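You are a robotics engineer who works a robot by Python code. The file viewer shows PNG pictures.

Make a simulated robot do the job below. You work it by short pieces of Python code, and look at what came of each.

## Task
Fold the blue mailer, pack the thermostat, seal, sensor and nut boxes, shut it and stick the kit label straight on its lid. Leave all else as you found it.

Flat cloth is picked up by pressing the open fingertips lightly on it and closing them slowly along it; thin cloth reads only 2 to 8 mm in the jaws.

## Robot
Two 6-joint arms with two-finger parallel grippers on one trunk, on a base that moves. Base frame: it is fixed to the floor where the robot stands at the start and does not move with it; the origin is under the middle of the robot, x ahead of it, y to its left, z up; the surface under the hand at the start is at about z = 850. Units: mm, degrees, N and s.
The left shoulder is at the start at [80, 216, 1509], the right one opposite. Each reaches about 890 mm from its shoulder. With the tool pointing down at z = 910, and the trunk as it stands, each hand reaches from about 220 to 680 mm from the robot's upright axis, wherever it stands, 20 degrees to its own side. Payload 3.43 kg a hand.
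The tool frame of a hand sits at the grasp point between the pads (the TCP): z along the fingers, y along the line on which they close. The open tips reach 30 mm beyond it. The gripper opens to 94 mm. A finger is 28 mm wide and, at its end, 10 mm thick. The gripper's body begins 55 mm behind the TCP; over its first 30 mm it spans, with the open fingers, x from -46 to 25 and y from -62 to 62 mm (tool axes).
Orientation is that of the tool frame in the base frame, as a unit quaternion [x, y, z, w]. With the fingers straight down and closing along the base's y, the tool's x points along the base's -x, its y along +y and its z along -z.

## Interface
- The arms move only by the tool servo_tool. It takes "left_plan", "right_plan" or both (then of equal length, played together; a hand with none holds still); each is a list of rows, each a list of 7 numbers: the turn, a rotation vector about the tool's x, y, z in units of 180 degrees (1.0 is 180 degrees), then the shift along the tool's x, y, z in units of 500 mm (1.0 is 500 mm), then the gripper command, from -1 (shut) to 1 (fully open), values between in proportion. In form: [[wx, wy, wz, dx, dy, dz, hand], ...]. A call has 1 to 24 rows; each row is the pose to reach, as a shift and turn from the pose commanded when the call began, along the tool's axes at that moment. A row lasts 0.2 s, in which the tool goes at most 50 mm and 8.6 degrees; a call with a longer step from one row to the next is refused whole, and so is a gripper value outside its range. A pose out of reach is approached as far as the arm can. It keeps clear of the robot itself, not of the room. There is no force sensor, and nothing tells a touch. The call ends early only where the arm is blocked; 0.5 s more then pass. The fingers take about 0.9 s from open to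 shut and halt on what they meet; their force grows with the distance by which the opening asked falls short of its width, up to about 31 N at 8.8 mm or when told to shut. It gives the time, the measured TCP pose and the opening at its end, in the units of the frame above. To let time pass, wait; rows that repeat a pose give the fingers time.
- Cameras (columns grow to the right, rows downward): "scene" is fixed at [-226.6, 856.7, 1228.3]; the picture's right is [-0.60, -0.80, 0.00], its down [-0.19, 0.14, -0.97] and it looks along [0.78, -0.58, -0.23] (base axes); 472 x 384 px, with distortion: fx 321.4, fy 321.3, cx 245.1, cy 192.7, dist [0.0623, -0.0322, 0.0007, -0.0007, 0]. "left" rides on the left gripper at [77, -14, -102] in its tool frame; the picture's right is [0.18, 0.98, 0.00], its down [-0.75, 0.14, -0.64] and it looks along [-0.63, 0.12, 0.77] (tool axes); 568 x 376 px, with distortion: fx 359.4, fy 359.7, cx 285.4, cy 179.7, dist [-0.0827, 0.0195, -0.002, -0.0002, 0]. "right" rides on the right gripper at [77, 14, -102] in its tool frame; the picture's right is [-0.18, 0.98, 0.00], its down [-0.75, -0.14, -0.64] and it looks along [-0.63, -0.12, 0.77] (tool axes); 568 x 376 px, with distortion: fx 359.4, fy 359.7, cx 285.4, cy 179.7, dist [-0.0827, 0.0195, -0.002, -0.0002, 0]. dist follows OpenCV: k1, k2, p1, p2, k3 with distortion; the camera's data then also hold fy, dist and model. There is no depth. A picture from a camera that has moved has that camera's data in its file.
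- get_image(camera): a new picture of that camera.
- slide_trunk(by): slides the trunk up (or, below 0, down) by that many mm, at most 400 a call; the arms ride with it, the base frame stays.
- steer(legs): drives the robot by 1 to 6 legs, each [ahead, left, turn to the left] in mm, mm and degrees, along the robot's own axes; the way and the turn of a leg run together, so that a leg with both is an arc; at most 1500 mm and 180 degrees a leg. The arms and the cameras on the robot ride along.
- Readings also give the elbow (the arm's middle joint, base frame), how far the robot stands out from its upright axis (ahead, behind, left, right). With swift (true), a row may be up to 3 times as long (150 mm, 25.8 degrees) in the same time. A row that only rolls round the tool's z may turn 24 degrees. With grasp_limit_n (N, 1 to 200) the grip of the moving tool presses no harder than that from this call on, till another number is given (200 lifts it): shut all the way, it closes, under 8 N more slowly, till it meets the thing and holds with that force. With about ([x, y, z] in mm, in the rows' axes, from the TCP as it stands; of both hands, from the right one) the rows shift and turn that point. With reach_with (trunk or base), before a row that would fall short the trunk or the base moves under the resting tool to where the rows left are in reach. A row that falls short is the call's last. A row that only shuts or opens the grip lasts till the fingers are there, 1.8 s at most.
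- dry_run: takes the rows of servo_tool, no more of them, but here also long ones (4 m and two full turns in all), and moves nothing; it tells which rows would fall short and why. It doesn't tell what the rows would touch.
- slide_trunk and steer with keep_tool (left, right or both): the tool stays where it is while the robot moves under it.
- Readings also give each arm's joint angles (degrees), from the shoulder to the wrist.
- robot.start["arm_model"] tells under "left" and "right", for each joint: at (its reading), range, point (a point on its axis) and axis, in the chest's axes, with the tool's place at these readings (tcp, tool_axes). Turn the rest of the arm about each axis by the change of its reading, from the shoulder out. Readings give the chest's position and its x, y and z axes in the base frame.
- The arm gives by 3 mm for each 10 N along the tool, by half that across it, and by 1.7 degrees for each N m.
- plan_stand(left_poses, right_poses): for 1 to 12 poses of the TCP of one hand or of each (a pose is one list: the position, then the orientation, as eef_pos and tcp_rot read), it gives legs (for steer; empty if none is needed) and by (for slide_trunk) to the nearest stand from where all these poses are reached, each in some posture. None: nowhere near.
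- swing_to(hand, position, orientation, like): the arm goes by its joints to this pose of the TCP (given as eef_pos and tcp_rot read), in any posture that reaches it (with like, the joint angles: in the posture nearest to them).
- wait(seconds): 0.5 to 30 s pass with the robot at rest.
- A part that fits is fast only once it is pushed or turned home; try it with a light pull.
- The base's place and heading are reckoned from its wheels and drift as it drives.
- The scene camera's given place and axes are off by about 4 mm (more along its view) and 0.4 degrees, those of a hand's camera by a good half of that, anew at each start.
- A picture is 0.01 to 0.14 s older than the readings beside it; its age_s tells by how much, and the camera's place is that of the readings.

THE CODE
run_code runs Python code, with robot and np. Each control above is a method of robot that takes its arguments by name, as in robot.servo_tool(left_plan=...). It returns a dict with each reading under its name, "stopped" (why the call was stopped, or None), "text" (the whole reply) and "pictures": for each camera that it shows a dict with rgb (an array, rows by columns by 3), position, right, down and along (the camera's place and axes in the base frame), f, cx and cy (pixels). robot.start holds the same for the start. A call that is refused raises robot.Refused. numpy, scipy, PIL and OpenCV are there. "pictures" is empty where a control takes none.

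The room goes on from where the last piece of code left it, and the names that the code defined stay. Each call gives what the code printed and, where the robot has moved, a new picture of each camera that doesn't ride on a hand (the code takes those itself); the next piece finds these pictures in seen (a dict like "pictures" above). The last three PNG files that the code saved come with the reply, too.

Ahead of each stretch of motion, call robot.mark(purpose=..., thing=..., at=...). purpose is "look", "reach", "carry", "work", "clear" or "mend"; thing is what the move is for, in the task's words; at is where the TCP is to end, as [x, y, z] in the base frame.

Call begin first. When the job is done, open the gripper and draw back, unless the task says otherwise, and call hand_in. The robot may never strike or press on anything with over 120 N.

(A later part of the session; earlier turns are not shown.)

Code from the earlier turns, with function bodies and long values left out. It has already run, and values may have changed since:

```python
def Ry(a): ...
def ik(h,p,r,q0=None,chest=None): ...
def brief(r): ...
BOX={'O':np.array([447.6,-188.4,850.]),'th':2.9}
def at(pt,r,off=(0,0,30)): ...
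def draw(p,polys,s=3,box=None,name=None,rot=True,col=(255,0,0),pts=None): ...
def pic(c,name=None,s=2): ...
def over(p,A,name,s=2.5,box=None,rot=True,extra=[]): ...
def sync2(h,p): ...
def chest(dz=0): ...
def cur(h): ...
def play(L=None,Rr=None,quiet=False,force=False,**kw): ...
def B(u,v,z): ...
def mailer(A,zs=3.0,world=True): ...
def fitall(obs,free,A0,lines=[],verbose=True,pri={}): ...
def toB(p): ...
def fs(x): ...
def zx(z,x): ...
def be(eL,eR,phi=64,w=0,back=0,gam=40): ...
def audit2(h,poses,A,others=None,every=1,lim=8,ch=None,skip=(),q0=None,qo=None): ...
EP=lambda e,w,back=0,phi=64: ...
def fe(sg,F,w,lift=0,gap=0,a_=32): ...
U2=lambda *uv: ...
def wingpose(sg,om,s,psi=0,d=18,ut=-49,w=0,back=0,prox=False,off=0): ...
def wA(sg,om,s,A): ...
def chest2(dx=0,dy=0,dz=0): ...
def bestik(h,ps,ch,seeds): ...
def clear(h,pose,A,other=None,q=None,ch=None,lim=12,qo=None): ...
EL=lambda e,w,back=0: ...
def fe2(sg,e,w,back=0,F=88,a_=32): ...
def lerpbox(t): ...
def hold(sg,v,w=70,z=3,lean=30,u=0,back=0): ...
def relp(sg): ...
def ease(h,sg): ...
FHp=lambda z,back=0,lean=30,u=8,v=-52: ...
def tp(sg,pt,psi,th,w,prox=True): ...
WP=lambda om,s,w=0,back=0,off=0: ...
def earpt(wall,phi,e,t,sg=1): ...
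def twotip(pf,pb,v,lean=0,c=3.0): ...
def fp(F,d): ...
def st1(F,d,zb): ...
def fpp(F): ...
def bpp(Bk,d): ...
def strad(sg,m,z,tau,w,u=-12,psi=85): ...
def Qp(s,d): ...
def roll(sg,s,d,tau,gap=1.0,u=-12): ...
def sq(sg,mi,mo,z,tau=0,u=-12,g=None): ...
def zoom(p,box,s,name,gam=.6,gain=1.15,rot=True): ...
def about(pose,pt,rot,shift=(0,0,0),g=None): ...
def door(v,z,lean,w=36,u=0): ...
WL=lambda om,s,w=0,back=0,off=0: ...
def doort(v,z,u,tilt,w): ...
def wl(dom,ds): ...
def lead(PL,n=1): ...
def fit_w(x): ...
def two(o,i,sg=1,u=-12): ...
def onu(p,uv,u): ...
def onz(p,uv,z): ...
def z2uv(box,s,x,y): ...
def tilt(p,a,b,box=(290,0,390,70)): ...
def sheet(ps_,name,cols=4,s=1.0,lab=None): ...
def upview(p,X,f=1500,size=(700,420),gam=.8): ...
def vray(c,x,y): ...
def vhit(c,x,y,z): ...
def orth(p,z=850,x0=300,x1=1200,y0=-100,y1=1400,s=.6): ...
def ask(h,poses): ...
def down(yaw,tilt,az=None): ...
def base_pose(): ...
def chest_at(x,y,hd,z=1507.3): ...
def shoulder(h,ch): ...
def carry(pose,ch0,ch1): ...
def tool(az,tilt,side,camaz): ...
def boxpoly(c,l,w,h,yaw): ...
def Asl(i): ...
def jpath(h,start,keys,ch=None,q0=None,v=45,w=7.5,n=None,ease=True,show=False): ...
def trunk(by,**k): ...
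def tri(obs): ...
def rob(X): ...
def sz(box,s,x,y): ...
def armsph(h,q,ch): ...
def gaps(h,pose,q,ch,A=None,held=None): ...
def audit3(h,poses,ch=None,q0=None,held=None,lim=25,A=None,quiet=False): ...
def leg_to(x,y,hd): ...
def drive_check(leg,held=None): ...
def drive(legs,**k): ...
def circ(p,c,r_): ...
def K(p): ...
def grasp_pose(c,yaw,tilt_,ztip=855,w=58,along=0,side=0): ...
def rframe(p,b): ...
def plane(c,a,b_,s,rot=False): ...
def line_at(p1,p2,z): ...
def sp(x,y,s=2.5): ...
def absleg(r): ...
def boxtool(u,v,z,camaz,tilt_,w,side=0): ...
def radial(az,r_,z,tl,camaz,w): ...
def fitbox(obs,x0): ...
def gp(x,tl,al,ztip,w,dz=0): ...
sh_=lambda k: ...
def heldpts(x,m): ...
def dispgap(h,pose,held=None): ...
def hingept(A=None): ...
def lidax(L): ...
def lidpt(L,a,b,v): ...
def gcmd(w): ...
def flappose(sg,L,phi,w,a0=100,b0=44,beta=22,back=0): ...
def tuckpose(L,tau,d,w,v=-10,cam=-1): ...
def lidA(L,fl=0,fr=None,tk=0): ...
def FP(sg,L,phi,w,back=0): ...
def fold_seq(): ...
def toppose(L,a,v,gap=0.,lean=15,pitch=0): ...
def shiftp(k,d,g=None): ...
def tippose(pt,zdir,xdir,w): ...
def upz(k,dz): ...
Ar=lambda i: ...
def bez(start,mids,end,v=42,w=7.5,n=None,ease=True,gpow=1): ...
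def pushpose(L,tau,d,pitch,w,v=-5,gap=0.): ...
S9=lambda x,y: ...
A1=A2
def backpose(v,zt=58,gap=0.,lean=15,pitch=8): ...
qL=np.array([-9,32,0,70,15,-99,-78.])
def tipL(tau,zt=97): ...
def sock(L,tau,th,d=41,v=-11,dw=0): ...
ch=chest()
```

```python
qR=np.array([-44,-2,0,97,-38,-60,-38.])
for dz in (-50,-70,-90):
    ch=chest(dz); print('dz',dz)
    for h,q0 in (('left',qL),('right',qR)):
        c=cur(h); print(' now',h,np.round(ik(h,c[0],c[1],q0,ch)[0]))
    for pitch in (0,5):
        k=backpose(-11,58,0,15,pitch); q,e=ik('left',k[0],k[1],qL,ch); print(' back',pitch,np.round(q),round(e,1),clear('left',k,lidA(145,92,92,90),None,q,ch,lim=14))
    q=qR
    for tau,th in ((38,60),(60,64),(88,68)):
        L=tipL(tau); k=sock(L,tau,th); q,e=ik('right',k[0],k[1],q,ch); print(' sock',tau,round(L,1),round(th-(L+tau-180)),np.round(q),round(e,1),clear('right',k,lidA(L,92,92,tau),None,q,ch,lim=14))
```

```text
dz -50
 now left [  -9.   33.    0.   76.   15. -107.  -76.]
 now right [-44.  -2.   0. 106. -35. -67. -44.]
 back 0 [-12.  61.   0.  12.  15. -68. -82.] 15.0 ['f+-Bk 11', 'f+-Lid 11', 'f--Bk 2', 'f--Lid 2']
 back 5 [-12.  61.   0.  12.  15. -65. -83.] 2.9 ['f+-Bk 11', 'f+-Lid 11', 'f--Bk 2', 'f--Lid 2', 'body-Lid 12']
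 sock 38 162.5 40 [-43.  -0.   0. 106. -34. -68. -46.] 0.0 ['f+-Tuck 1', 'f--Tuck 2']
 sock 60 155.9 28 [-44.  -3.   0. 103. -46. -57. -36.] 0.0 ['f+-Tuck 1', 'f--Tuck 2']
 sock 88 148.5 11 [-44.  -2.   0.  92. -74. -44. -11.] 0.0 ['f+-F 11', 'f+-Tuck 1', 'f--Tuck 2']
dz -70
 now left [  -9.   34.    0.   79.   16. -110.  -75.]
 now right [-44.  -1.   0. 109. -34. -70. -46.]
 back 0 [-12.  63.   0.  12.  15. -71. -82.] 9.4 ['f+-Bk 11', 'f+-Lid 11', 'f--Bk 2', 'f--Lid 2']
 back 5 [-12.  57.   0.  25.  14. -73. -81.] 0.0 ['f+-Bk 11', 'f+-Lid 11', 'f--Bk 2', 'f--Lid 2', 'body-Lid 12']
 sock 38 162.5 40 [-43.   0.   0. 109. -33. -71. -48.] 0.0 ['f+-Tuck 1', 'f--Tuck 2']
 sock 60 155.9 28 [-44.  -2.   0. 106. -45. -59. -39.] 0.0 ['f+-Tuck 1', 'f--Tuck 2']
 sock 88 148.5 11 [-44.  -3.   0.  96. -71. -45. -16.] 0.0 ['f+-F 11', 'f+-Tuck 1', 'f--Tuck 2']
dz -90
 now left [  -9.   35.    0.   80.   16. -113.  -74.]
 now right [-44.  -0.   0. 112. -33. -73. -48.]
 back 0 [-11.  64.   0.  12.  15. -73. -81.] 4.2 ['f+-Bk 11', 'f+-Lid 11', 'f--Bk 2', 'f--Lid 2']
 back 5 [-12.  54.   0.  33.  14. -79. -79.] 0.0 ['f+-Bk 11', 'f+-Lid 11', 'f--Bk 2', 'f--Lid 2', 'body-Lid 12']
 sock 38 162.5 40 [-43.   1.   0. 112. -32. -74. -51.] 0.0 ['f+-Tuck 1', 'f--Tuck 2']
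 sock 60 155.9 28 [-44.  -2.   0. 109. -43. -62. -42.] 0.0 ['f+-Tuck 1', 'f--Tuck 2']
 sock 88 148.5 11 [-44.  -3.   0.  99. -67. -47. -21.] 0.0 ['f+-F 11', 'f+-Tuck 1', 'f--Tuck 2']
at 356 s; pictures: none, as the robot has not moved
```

```python
print(base_pose())
for dx in (40,55):
    c0=chest(); ch=(c0[0]+c0[1]@np.array([dx,0,0]),c0[1]); print('dx',dx)
    for h,q0 in (('left',qL),('right',qR)):
        c=cur(h); print(' now',h,np.round(ik(h,c[0],c[1],q0,ch)[0]))
    for pitch in (0,5):
        k=backpose(-11,58,0,15,pitch); q,e=ik('left',k[0],k[1],qL,ch); print(' back',pitch,np.round(q),round(e,1),clear('left',k,lidA(145,92,92,90),None,q,ch,lim=14))
    q=qR
    for tau,th in ((38,60),(60,64),(88,68)):
        L=tipL(tau); k=sock(L,tau,th); q,e=ik('right',k[0],k[1],q,ch); print(' sock',tau,round(L,1),round(th-(L+tau-180)),np.round(q),round(e,1),clear('right',k,lidA(L,92,92,tau),None,q,ch,lim=14))
```

```text
[-151.6 -251.5    3.5]
dx 40
 now left [  -9.   25.    0.   81.   15. -103.  -76.]
 now right [-49.  -6.   0. 101. -40. -63. -33.]
 back 0 [-12.  56.   0.  12.  16. -65. -83.] 4.7 ['f+-Bk 11', 'f+-Lid 11', 'f--Bk 2', 'f--Lid 2']
 back 5 [-13.  47.   0.  32.  14. -70. -81.] 0.0 ['f+-Bk 11', 'f+-Lid 11', 'f--Bk 2', 'f--Lid 2', 'body-Lid 12']
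 sock 38 162.5 40 [-48.  -6.   0. 103. -39. -64. -37.] 0.0 ['f+-Tuck 1', 'f--Tuck 2']
 sock 60 155.9 28 [-50.  -7.   0.  98. -54. -55. -24.] 0.0 ['f+-Tuck 1', 'f--Tuck 2']
 sock 88 148.5 11 [-50.  -5.   0.  85. -83. -48.   3.] 0.0 ['f+-F 11', 'f+-Tuck 1', 'f--Tuck 2']
dx 55
 now left [ -10.   23.    0.   85.   15. -105.  -76.]
 now right [-51.  -8.   0. 103. -41. -65. -32.]
 back 0 [-12.  48.   0.  29.  15. -74. -80.] 0.0 ['f+-Bk 11', 'f+-Lid 11', 'f--Bk 2', 'f--Lid 2']
 back 5 [-13.  41.   0.  42.  14. -75. -79.] 0.0 ['f+-Bk 11', 'f+-Lid 11', 'f--Bk 2', 'f--Lid 2', 'body-Lid 12']
 sock 38 162.5 40 [-50.  -7.   0. 104. -40. -65. -35.] 0.0 ['f+-Tuck 1', 'f--Tuck 2']
 sock 60 155.9 28 [-52.  -8.   0.  99. -55. -56. -22.] 0.0 ['f+-Tuck 1', 'f--Tuck 2']
 sock 88 148.5 11 [-52.  -6.   0.  87. -83. -50.   3.] 0.0 ['f+-F 11', 'f+-Tuck 1', 'f--Tuck 2']
at 356 s; pictures: none, as the robot has not moved
```

```python
k=backpose(-11,58,0,15,3)
robot.mark(purpose='mend',thing='blue mailer: step in to steady it from behind',at=[float(x) for x in cur('left')[0]])
r=drive([[60,0,0]],keep_tool='both'); brief(r)
p1=pic('scene'); p2=pic('left'); p3=pic('right')
sync2('right',p3); sync2('left',p2)
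over(p3,A1,'r.png',s=2); over(p2,A1,'l.png',s=2)
draw(p1,list(mailer(A1).values()),6,(310,150,472,250),'s.png',rot=False);
```

```text
base [ -96.1 -250.8    3.4] t 358.4 stopped None
t=358.4 stop=None
 l [ 456.9 -135.7 1000.5] w=0.0 err=[-0.3 -0.4 -0.6] 0.2deg q=[ -10.   22.    0.   86.   15. -105.  -75.]
 r [ 330.8 -198.4  954.1] w=60.0 err=[ 0.7  0.7 -0.4] 0.1deg q=[-52.  -8.   0. 104. -41. -65. -31.]
reading vs picture [ 1.3  0.5 -0.7] [-0. -0.  0.]
reading vs picture [-0.2 -1.  -2.7] [-0.1 -0.1  0.1]
at 358 s; pictures: scene, r.png, l.png, s.png
```

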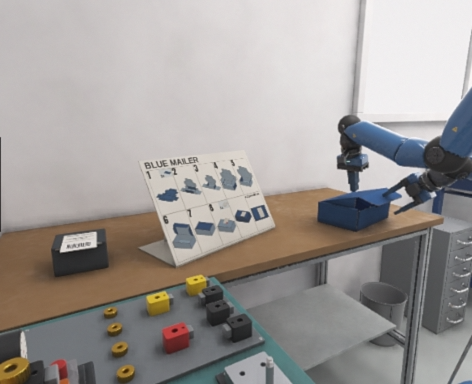

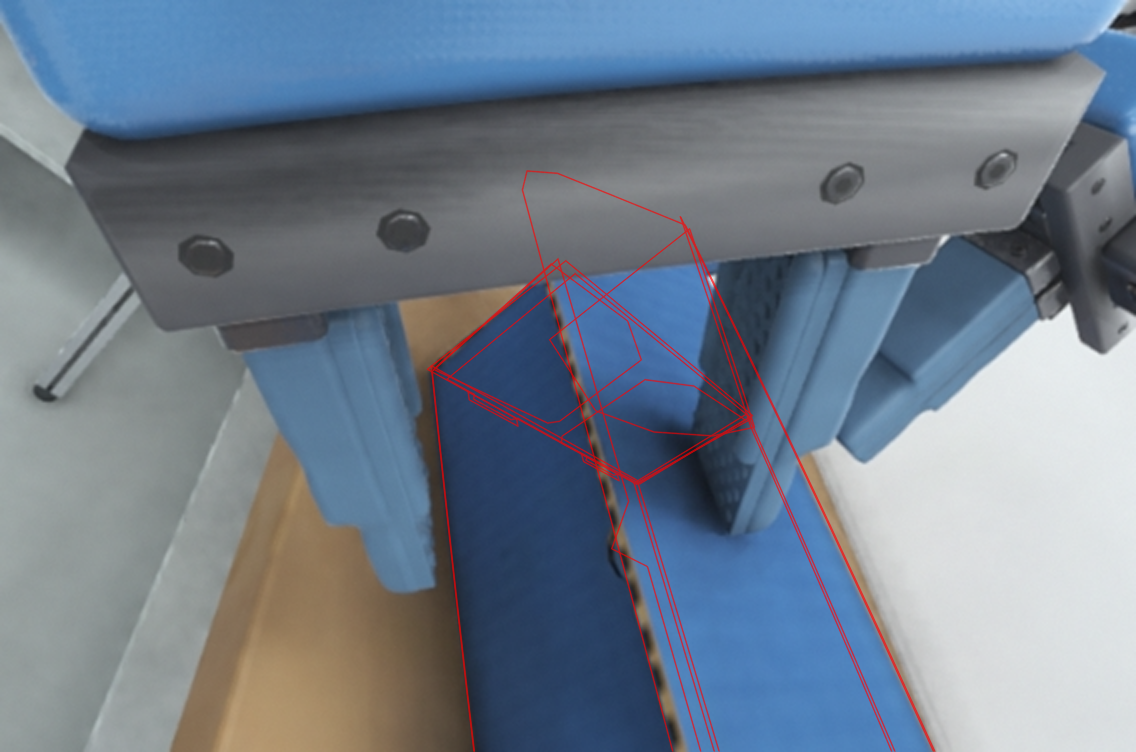

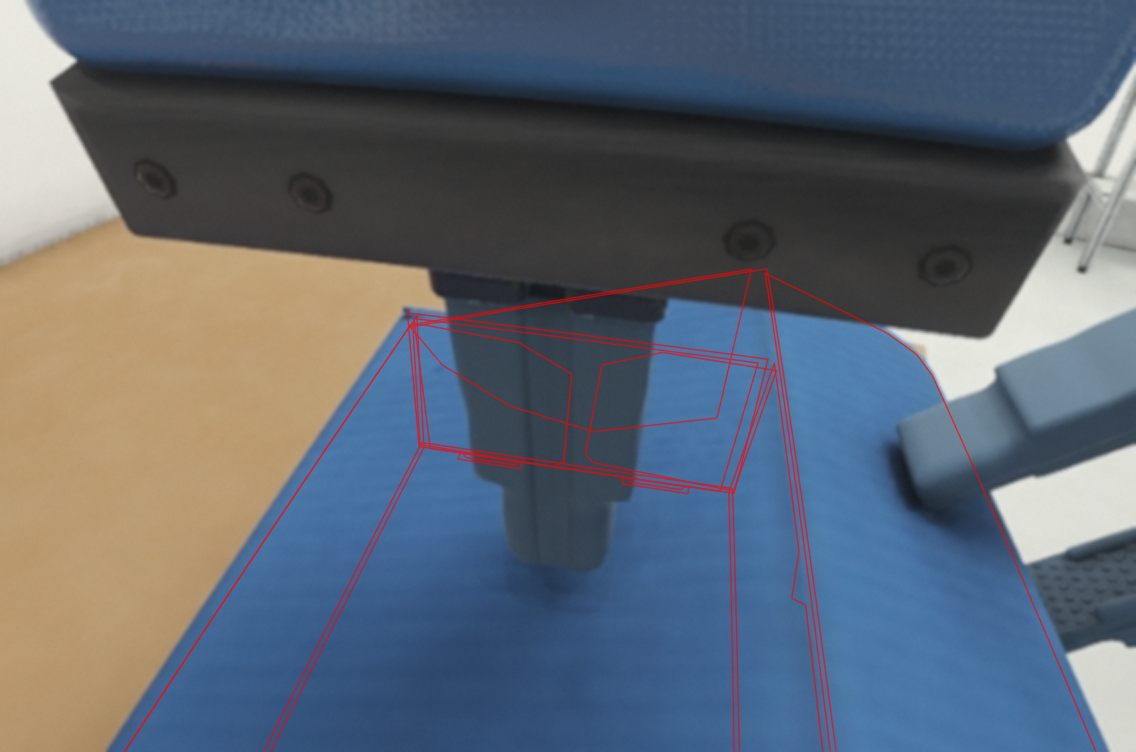

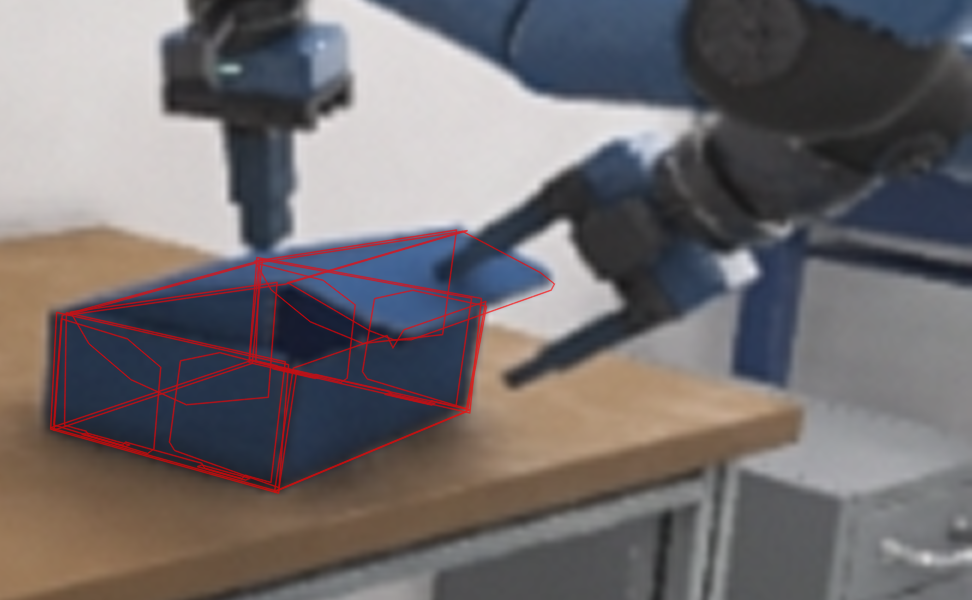

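```python
BOXs=dict(BOX)
oL_=[(p2,U2(404,308),'oR',2)]; lL=[(p2,U2(375,352),'Lid',0,1),(p2,U2(106,750),'Lid',0,1),(p2,U2(769,325),'Lid',2,3),(p2,U2(831,745),'Lid',2,3),(p2,U2(993,500),'Tuck',4,5),(p2,U2(1104,745),'Tuck',4,5)]
oR_=[(p3,U2(433,368),'F',1)]; lR=[(p3,U2(472,750),'F',0,1),(p3,U2(550,290),'Tuck',4,5),(p3,U2(679,748),'Tuck',4,5),(p3,U2(805,465),'Lid',2,3),(p3,U2(932,748),'Lid',2,3)]
FIT={}
for nm,o,l in (('left',oL_,lL),('right',oR_,lR)):
    BOX.update(BOXs); print(nm); A2=fitall(o,['x','y','th','Lid','Tuck'],A1,l,pri={'y':10,'th':5}); print('L',A2['Lid']+A2['Bk']); FIT[nm]=(dict(BOX),A2)
BOX.update(FIT['left'][0])
BK=backpose(-11,58,1,15,3); c=cur('left')
PL=bez(c,[(70,20,125),(112,-11,115),(100,-11,55)],BK,v=35)
Q=audit2('left',PL,FIT['left'][1],cur('right'),q0=np.array([-10,22,0,86,15,-105,-75.]),lim=10)
for k in PL: print(np.round(toB(k[0]+k[1].apply([0,0,30]))))
BOX.update(FIT['right'][0]); A1=FIT['right'][1]; L1=A1['Lid']+A1['Bk']; t1=A1['Tuck']
c=cur('right'); ut=toB(c[0]+c[1].apply([0,-30,30])); t,n=lidax(L1+t1); rel=ut-lidpt(L1,149,0,0); print('upper tip d',rel@t,'gap',-rel@n-1.5,'v',ut[1],'L',L1,'tau',t1)
```

```text
left
{'x': 478.1, 'y': -181.0, 'th': 5.2, 'Lid': 69.3, 'Tuck': 37.5} res [ 0.6  0.4  3.3  4.3  0.8  1.3 -0.1  0.1]
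L 160.6242084195924
right
{'x': 475.5, 'y': -175.0, 'th': 4.5, 'Lid': 70.7, 'Tuck': 37.4} res [ 0.8 -0.1 -0.6  1.3 -0.8 -1.   0.9]
L 161.95975801163348
   l 5 [86. -8. 88.]  ['f--Bk 3', 'f--Lid 3']
left 6 rows, ik 0.0 min [ -13.   27.    0.   35.   14. -102.  -79.] max [-10.  46.   0.  79.  15. -75. -76.] step 13.0 end [-13.  43.   0.  38.  14. -75. -78.]
[ 13.  32. 123.]
[ 42.  23. 121.]
[ 69.  11. 114.]
[91. -2. 97.]
[ 96. -12.  69.]
[ 88. -16.  59.]
upper tip d 39.88198995666116 gap -2.1221856283824034 v -12.521895934406693 L 161.95975801163348 tau 37.3925785303009
at 358 s; pictures: none, as the robot has not moved
```

```python
c=cur('right'); w1=26.; ut=c[0]+c[1].apply([0,-30,30])
PR=[]
for i in range(len(PL)):
    w=60+(w1-60)*min(1,(i+1)/5); PR.append((ut-c[1].apply([0,-w/2,30]),c[1],gcmd(w)))
robot.mark(purpose='mend',thing='blue mailer: steady it from behind and cup the tuck',at=[float(x) for x in BK[0]])
r=play(PL,PR)
p1=pic('scene'); p2=pic('left'); p3=pic('right')
sync2('right',p3); sync2('left',p2)
over(p3,A1,'r.png',s=2); over(p2,A1,'l.png',s=2)
draw(p1,list(mailer(A1).values()),6,(300,150,462,250),'s.png',rot=False);
```

```text
dry: every row is in reach 
t=360.0 stop=None
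 l [ 565.4 -181.8  939.3] w=0.0 err=[ 0.5 -0.5  1.2] 0.3deg q=[-13.  43.   0.  38.  14. -75. -78.]
 r [ 341.  -197.4  967.1] w=26.4 err=[ 0.   0.5 -0.4] 0.3deg q=[-50.  -7.   0. 105. -40. -66. -34.]
reading vs picture [ 0.9 -0.1 -0. ] [-0.1 -0.1 -0.1]
reading vs picture [0.7 0.1 0.7] [-0.1 -0.1 -0. ]
at 360 s; pictures: scene, r.png, l.png, s.png
```

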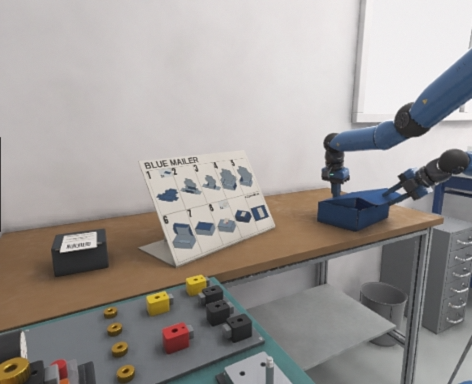

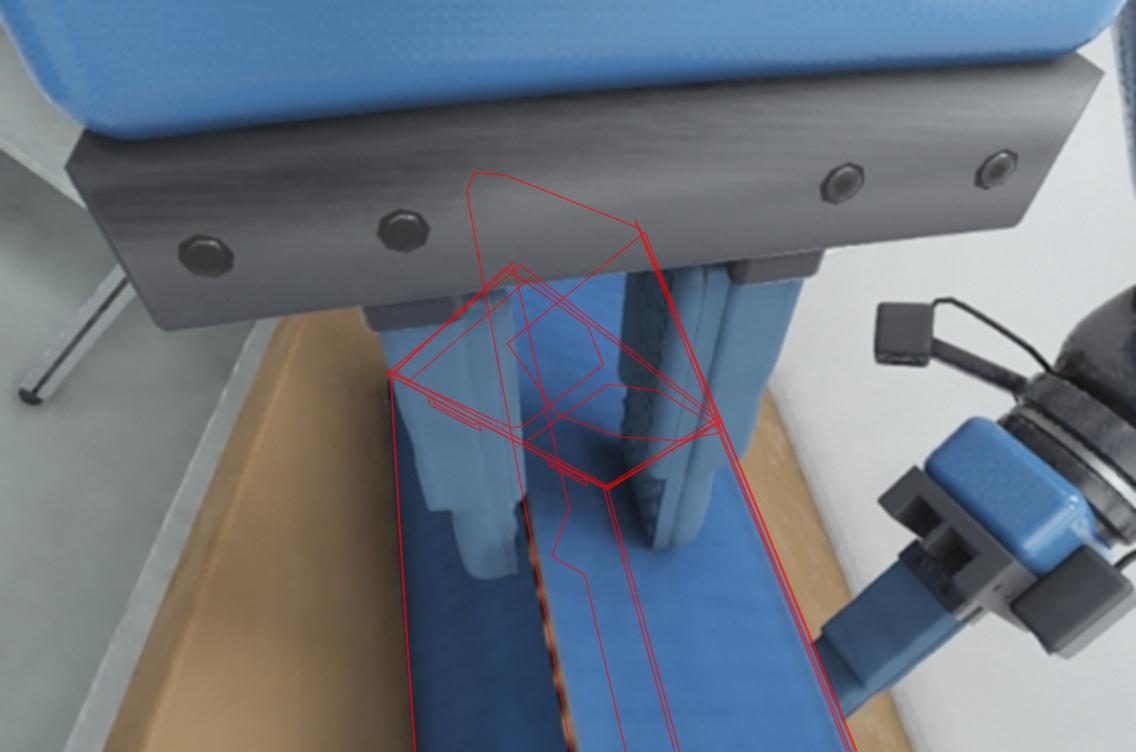

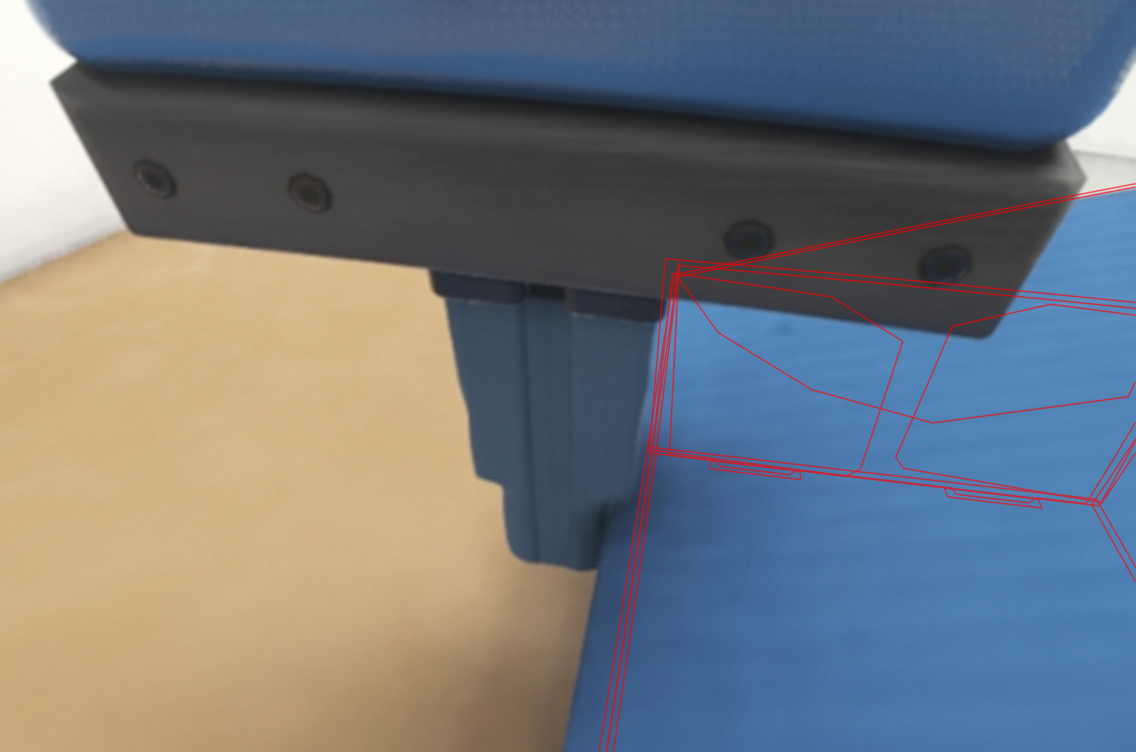

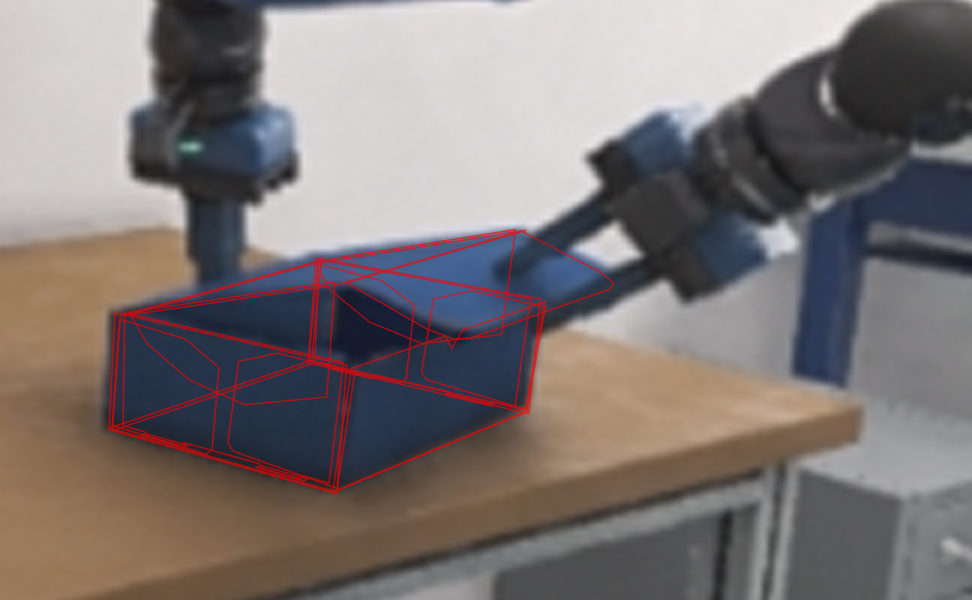

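```python
V0=-12.5; TA=[41,47,54,61,68,74,80,85,89,91]
def sock2(tau,zt=98):
    L=tipL(tau,zt); th=59.4+(tau-37.4)*6.6/52; return pushpose(L,tau,40,th-(L+tau-180),26,V0,gap=-2.1)
print(np.round(toB(cur('right')[0]),1),np.round(toB(sock2(37.4)[0]),1),np.round((cur('right')[1]*sock2(37.4)[1].inv()).as_rotvec(degrees=True),1))
C3=[sock2(t) for t in TA]
Q=audit2('right',C3,lambda i: lidA(tipL(TA[i],98),92,92,TA[i]),cur('left'),q0=np.array([-50,-7,0,105,-40,-66,-34.]),lim=10,skip=('f--Tuck','f+-Tuck'))
robot.mark(purpose='work',thing='fold the front tuck of the blue mailer lid inward',at=[float(x) for x in C3[-1][0]])
r=play(None,C3)
p1=pic('scene'); p2=pic('left'); p3=pic('right')
sync2('right',p3); sync2('left',p2)
A1=lidA(tipL(91,98),92,92,91)
over(p3,A1,'r.png',s=2); over(p2,A1,'l.png',s=2)
draw(p1,list(mailer(A1).values()),6,(300,150,462,250),'s.png',rot=False);
```

```text
[-136.2  -11.6  117.1] [-136.2  -12.5  116. ] [ 0.3 -0.  -0.5]
right 10 rows, ik 0.0 min [-53.  -8.   0.  84. -90. -64. -33.] max [-51.  -6.   0. 104. -42. -50.   9.] step 7.0 end [-52.  -6.   0.  84. -90. -50.   9.]
dry: every row is in reach 
t=362.4 stop=None
 l [ 569.5 -182.5  939.9] w=0.0 err=[ 4.4 -0.7  0.9] 0.8deg q=[-13.  44.   0.  38.  14. -74. -78.]
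 r [ 370.6 -197.5  964.4] w=28.0 err=[-3.2 -1.9  1.7] 0.6deg q=[-52.  -6.   0.  84. -90. -50.  10.]
reading vs picture [ 0.8 -0.8 -0.7] [-0.  -0.2 -0.1]
reading vs picture [ 2.  -1.1 -0.9] [-0.  0. -0.]
at 362 s; pictures: scene, r.png, l.png, s.png
```

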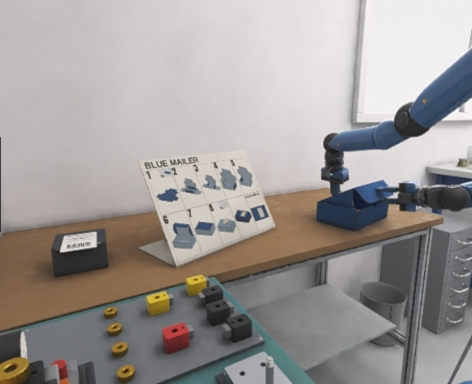

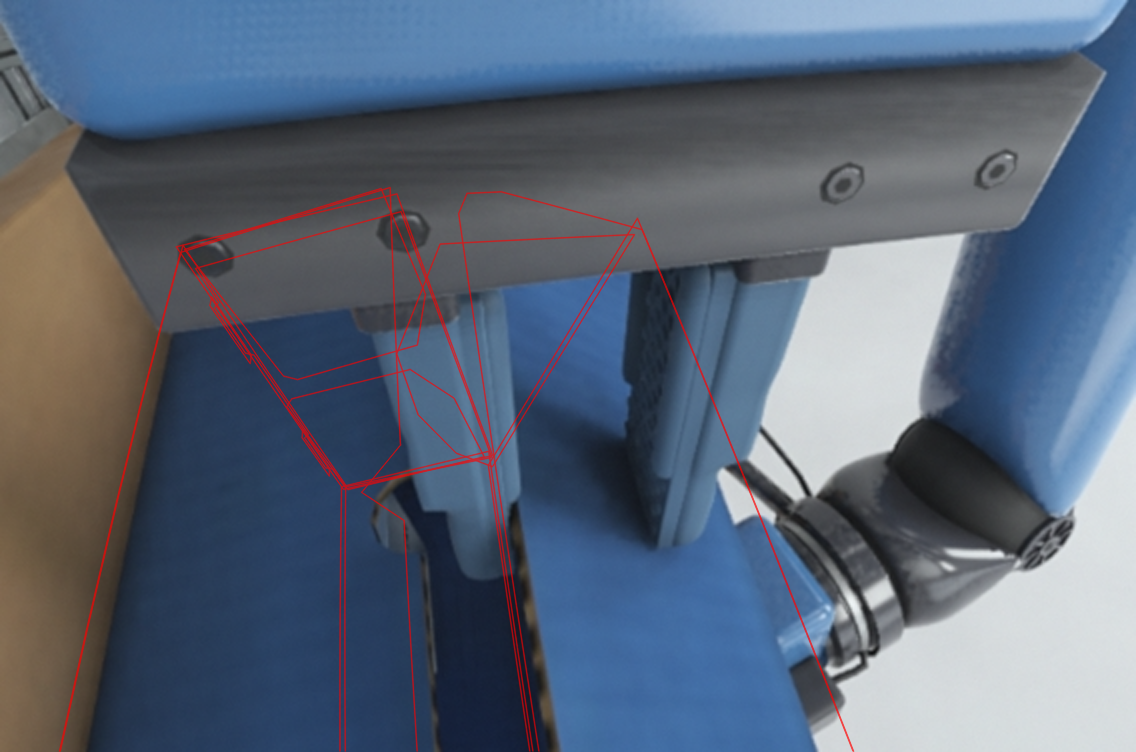

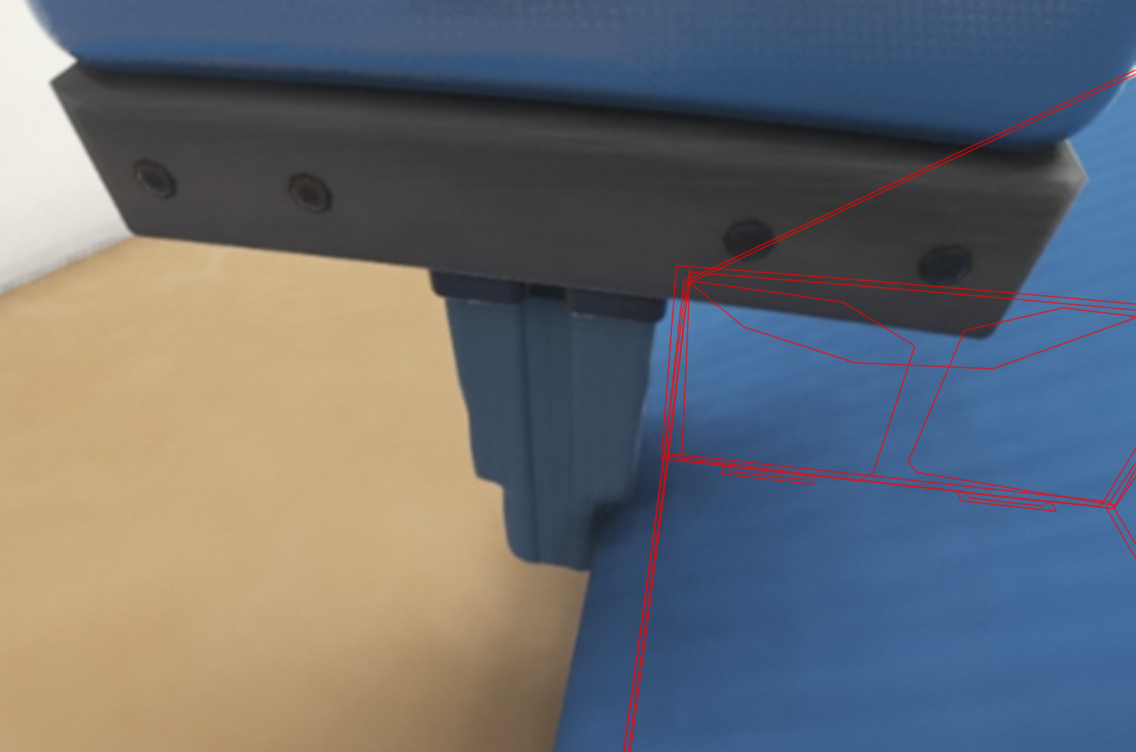

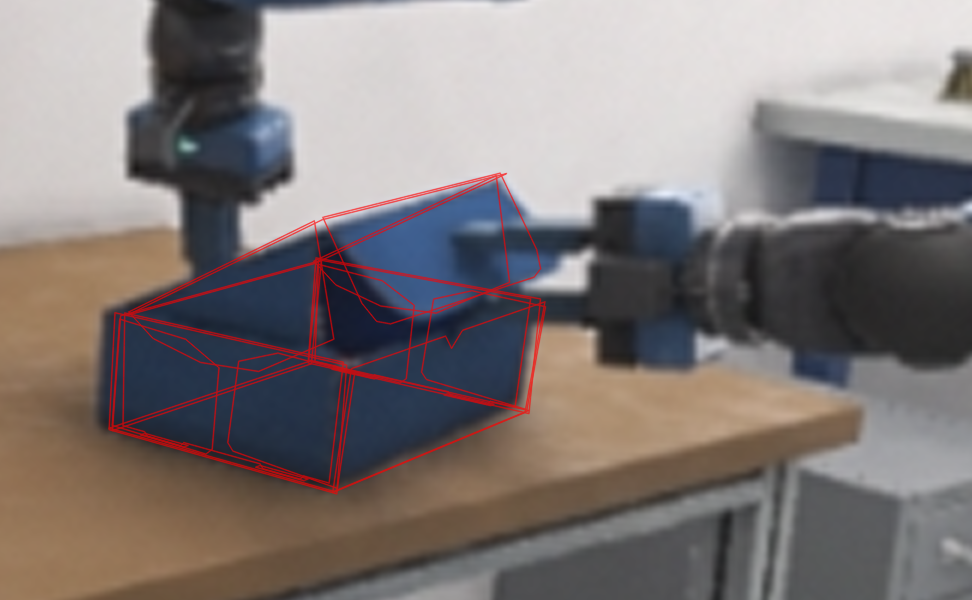

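```python
zoom(p3,(0,0,568,376),2,'r.png',gam=.6,gain=1.2)
zoom(p3,(230,0,400,160),7,'r2.png',gam=.55,gain=1.3)
bx=(310,165,430,245); zoom(p1,bx,9,'s.png',gam=.6,gain=1.2,rot=False)
```

```text
at 362 s; pictures: r.png, r2.png, s.png
```

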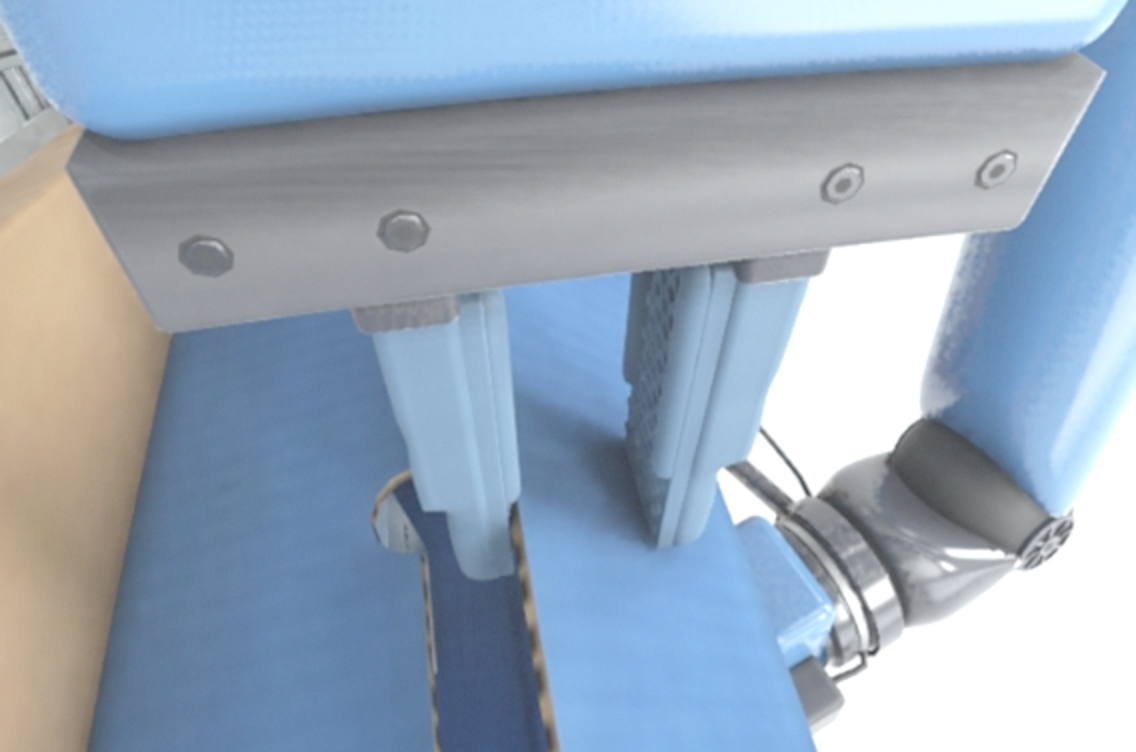

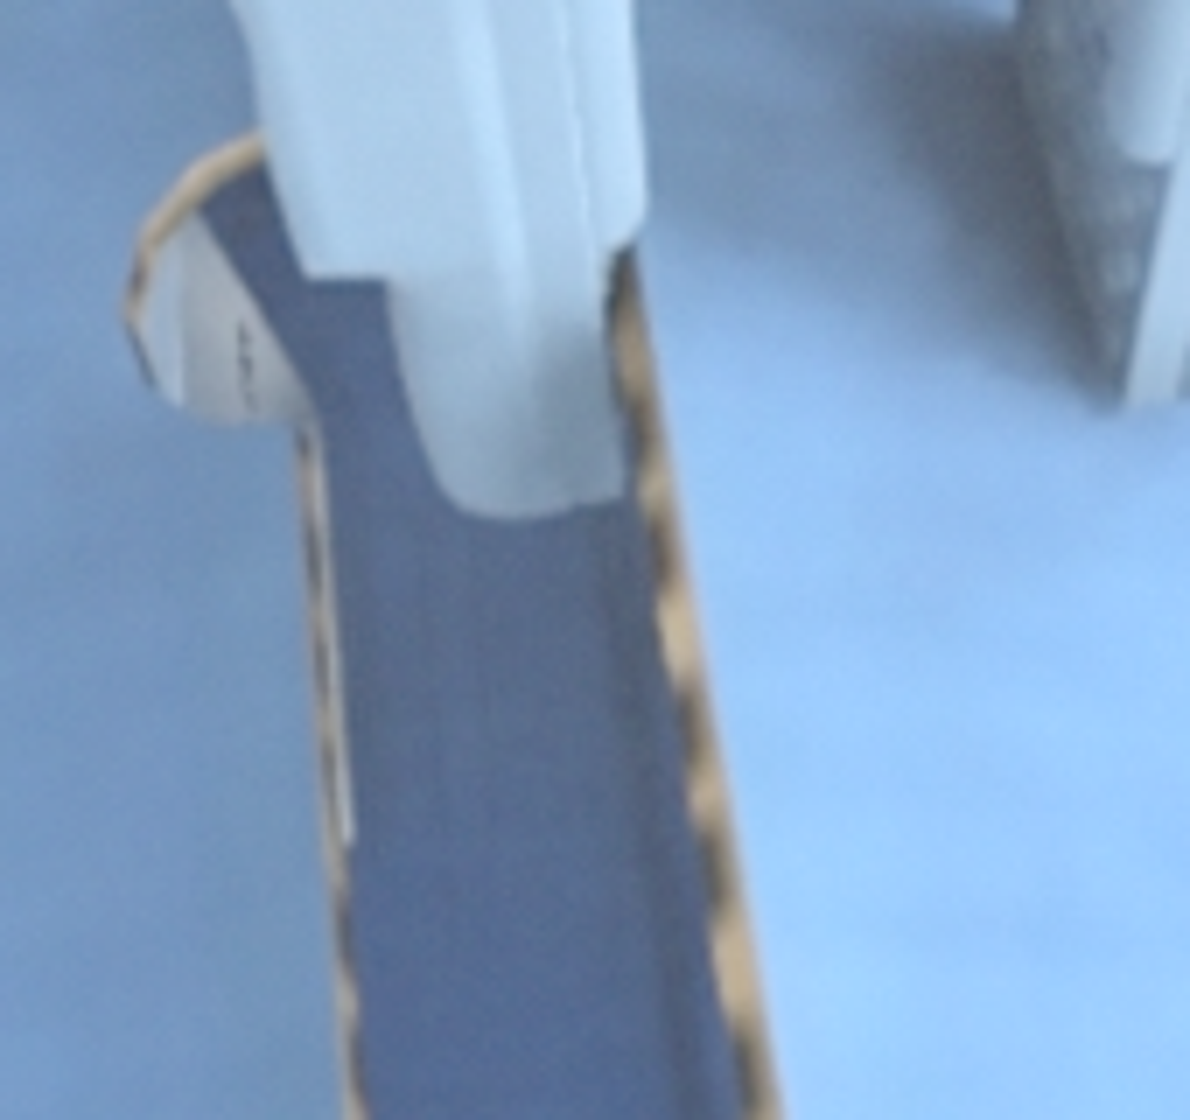

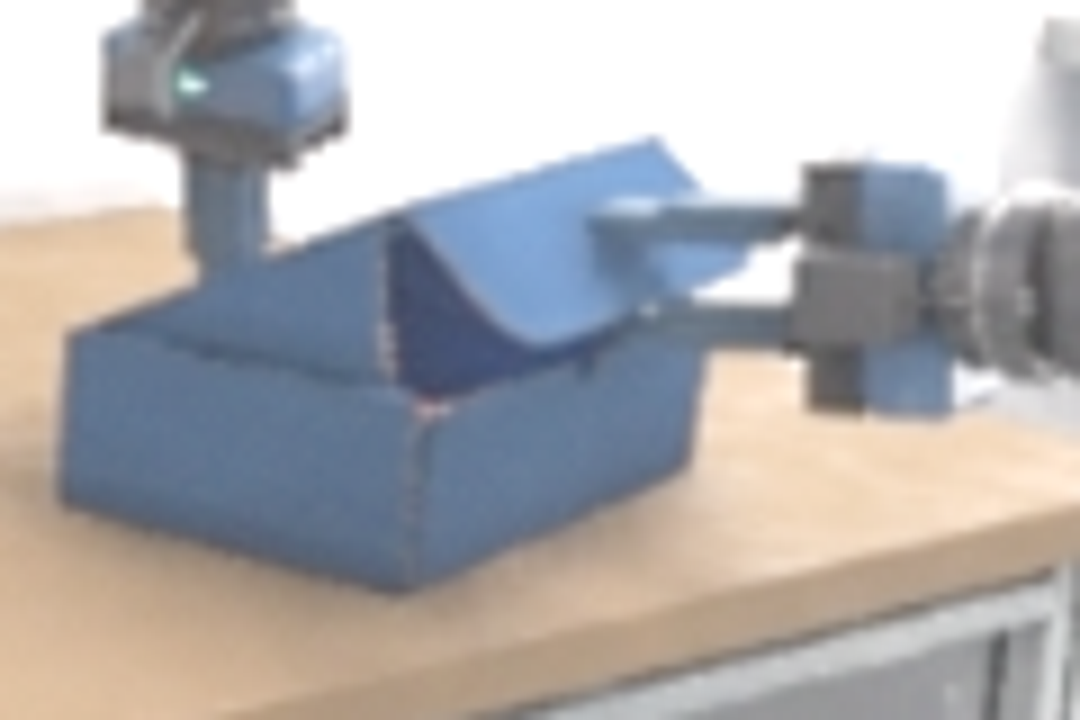

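```python
BOXs=dict(BOX); S9=lambda x,y: sz(bx,9,x,y)
oS=[(p1,S9(68,332),'oL',2),(p1,S9(60,500),'oL',1),(p1,S9(403,594),'F',1),(p1,S9(400,210),'Lid',2),(p1,S9(655,137),'Lid',3),(p1,S9(692,463),'F',0)]
oR_=[(p3,U2(423,553),'F',5)]
lR=[(p3,U2(172,337),'F',0,1),(p3,U2(88,748),'F',0,1),(p3,U2(515,515),'Tuck',4,5),(p3,U2(552,748),'Tuck',4,5),(p3,U2(722,490),'Lid',2,3),(p3,U2(816,748),'Lid',2,3),(p3,U2(436,748),'F',5,6)]
for nm,o,l,fr in (('scene',oS,[],[]),('right',oR_,lR,[]),('right',oR_,lR,['F']),('both',oS+oR_,lR,['F'])):
    BOX.update(BOXs); print(nm); A2=fitall(o,['x','y','th','Lid','Tuck']+fr,A1,l,pri={'y':10,'th':5,'F':3}); print('L',A2['Lid']+A2['Bk'])
A1=A2; L1=A1['Lid']+A1['Bk']; t1=A1['Tuck']
over(p3,A1,'r.png',s=2)
c=cur('right'); ut=toB(c[0]+c[1].apply([0,-14,30])); lt=toB(c[0]+c[1].apply([0,14,30])); t,n=lidax(L1+t1); rel=ut-lidpt(L1,149,0,0); print('upper tip',np.round(ut),'d',rel@t,'gap',-rel@n-1.5,'lower',np.round(lt),'edge',np.round(lidpt(L1,149,0,0)+68*t))
print('edge in tool',np.round(c[1].inv().apply(B(*(lidpt(L1,149,0,ut[1])+68*t))-c[0]),1))
cl=cur('left'); print('left tip',np.round(toB(cl[0]+cl[1].apply([0,0,30]))))
```

```text
scene
{'x': 484.8, 'y': -179.8, 'th': 5.7, 'Lid': 59.5, 'Tuck': 91.0} res [ 0.7 -0.3  0.6  0.4 -0.1  0.1 -0.6 -0.   0.5  0.1 -1.5  1.2]
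L 150.77799589204733
right
{'x': 484.4, 'y': -175.3, 'th': 6.2, 'Lid': 58.5, 'Tuck': 77.5} res [ 3.  -0.1 -0.2 -2.  -0.5  0.4  0.  -0.  -1.9]
L 149.79670499008716
right
{'x': 483.4, 'y': -174.7, 'th': 5.4, 'Lid': 58.7, 'Tuck': 76.5, 'F': 89.5} res [ 0.8 -0.1 -0.1 -0.1 -0.4  0.4 -0.2  0.2  0.2]
L 149.96434696843775
both
{'x': 483.1, 'y': -175.0, 'th': 5.5, 'Lid': 58.7, 'Tuck': 76.2, 'F': 89.4} res [ 0.2 -0.1  0.1  0.7 -0.6  0.5 -1.3 -0.3  0.1 -0.2 -1.7  1.6  1.  -0.3  0.2  0.2 -0.4  0.4 -0.2  0.1 -0.1]
L 150.01683816836695
upper tip [-83. -12. 125.] d 38.215842589631116 gap 1.3857001353022738 lower [-87. -12.  97.] edge [-101.    0.  101.]
edge in tool [ 0.1 11.7 14.6]
left tip [ 86. -23.  61.]
at 362 s; pictures: r.png
```

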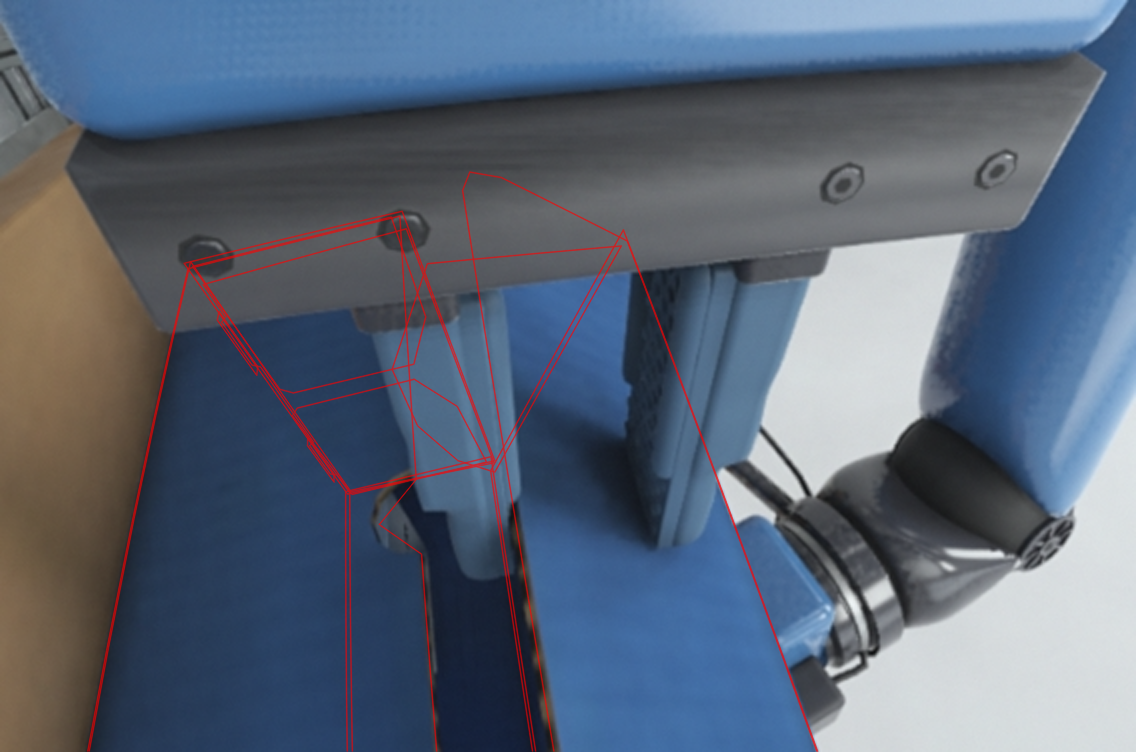

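```python
V0=-12; SC=[(79,56,26.5),(84,59,27),(89,64,28),(93,72,32),(97,82,34),(100,92,35),(103,101,39),(106,108,45),(108,113,50)]
def LL(tau): return tipL(min(tau,88),101)
C4=[pushpose(LL(t),t,38.2,th-(LL(t)+t-180),w+ (1.2 if t<90 else 0),V0,gap=1.0)[:2]+(gcmd(w),) for t,th,w in SC]
k=pushpose(L1,t1,38.2,8.3,28,V0,gap=1.4); print(np.round(toB(cur('right')[0]),1),np.round(toB(k[0]),1),np.round((cur('right')[1]*k[1].inv()).as_rotvec(degrees=True),1),LL(76.2))
Q=audit2('right',C4,lambda i: dict(lidA(LL(SC[i][0]),92,92,SC[i][0]),F=86),cur('left'),q0=np.array([-52,-6,0,84,-90,-50,10.]),lim=10,skip=('f--Tuck',))
for k,(t,th,w) in zip(C4,SC): print(t,np.round(toB(k[0]+k[1].apply([0,-w/2,30]))),np.round(toB(k[0]+k[1].apply([0,w/2+10,30]))),np.round(lidpt(LL(t),149,0,0)+68*lidax(LL(t)+t)[0]))
```

```text
[-114.5  -11.2  114.8] [-114.7  -12.   115.3] [-0.  -1.  -0.6] 150.13048708329032
   r 0 [-112.  -12.  115.]  ['f+-Tuck 1']
   r 1 [-109.  -12.  116.]  ['f+-Tuck 2']
   r 2 [-106.  -12.  116.]  ['f+-Tuck 1']
   r 3 [-104.  -12.  115.]  ['f+-F 9', 'f+-Tuck 3']
   r 4 [-103.  -12.  117.]  ['f+-F 7', 'f+-Tuck 4']
   r 5 [-102.  -12.  119.]  ['f+-F 9', 'f+-Tuck 7']
right 9 rows, ik 0.0 min [-52.  -7.   0.  84. -91. -60. -39.] max [-45.  -4.   0. 101. -38. -47.  10.] step 13.0 end [-45.  -4.   0. 101. -38. -60. -39.]
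79 [-81. -12. 124.] [-86. -12.  88.] [-99.   0. 101.]
84 [-77. -12. 125.] [-82. -12.  89.] [-94.   0. 101.]
89 [-74. -12. 126.] [-79. -12.  88.] [-88.   0. 100.]
93 [-72. -12. 125.] [-80. -12.  84.] [-84.   0.  98.]
97 [-69. -12. 124.] [-83. -12.  82.] [-80.   0.  96.]
100 [-68. -12. 123.] [-87. -12.  82.] [-77.   0.  94.]
103 [-67. -12. 122.] [-92. -12.  80.] [-74.   0.  93.]
106 [-66. -12. 122.] [-97. -12.  76.] [-70.   0.  92.]
108 [-65. -12. 121.] [-102.  -12.   74.] [-68.   0.  91.]
at 362 s; pictures: none, as the robot has not moved
```

```python
robot.mark(purpose='work',thing='fold the front tuck of the blue mailer lid inward',at=[float(x) for x in C4[-1][0]])
r=play(None,C4)
p1=pic('scene'); p2=pic('left'); p3=pic('right')
sync2('right',p3); sync2('left',p2)
A1=dict(lidA(LL(108),92,92,108),F=89)
over(p3,A1,'r.png',s=2); zoom(p3,(0,0,568,376),2,'r2.png',gam=.6,gain=1.2)
zoom(p1,bx,9,'s.png',gam=.6,gain=1.2,rot=False)
```

```text
dry: every row is in reach 
t=364.6 stop=None
 l [ 568.  -182.6  939.2] w=0.0 err=[-0.5 -0.6 -1.1] 0.3deg q=[-13.  44.   0.  38.  14. -75. -78.]
 r [ 381.  -195.9  969.2] w=49.3 err=[ 0.7  1.  -0.7] 0.4deg q=[-45.  -4.   0. 101. -38. -60. -39.]
reading vs picture [0.  0.6 1. ] [-0.2 -0.2  0.1]
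reading vs picture [ 0.6 -1.  -0.1] [ 0.  -0.1  0.1]
at 365 s; pictures: scene, r.png, r2.png, s.png
```

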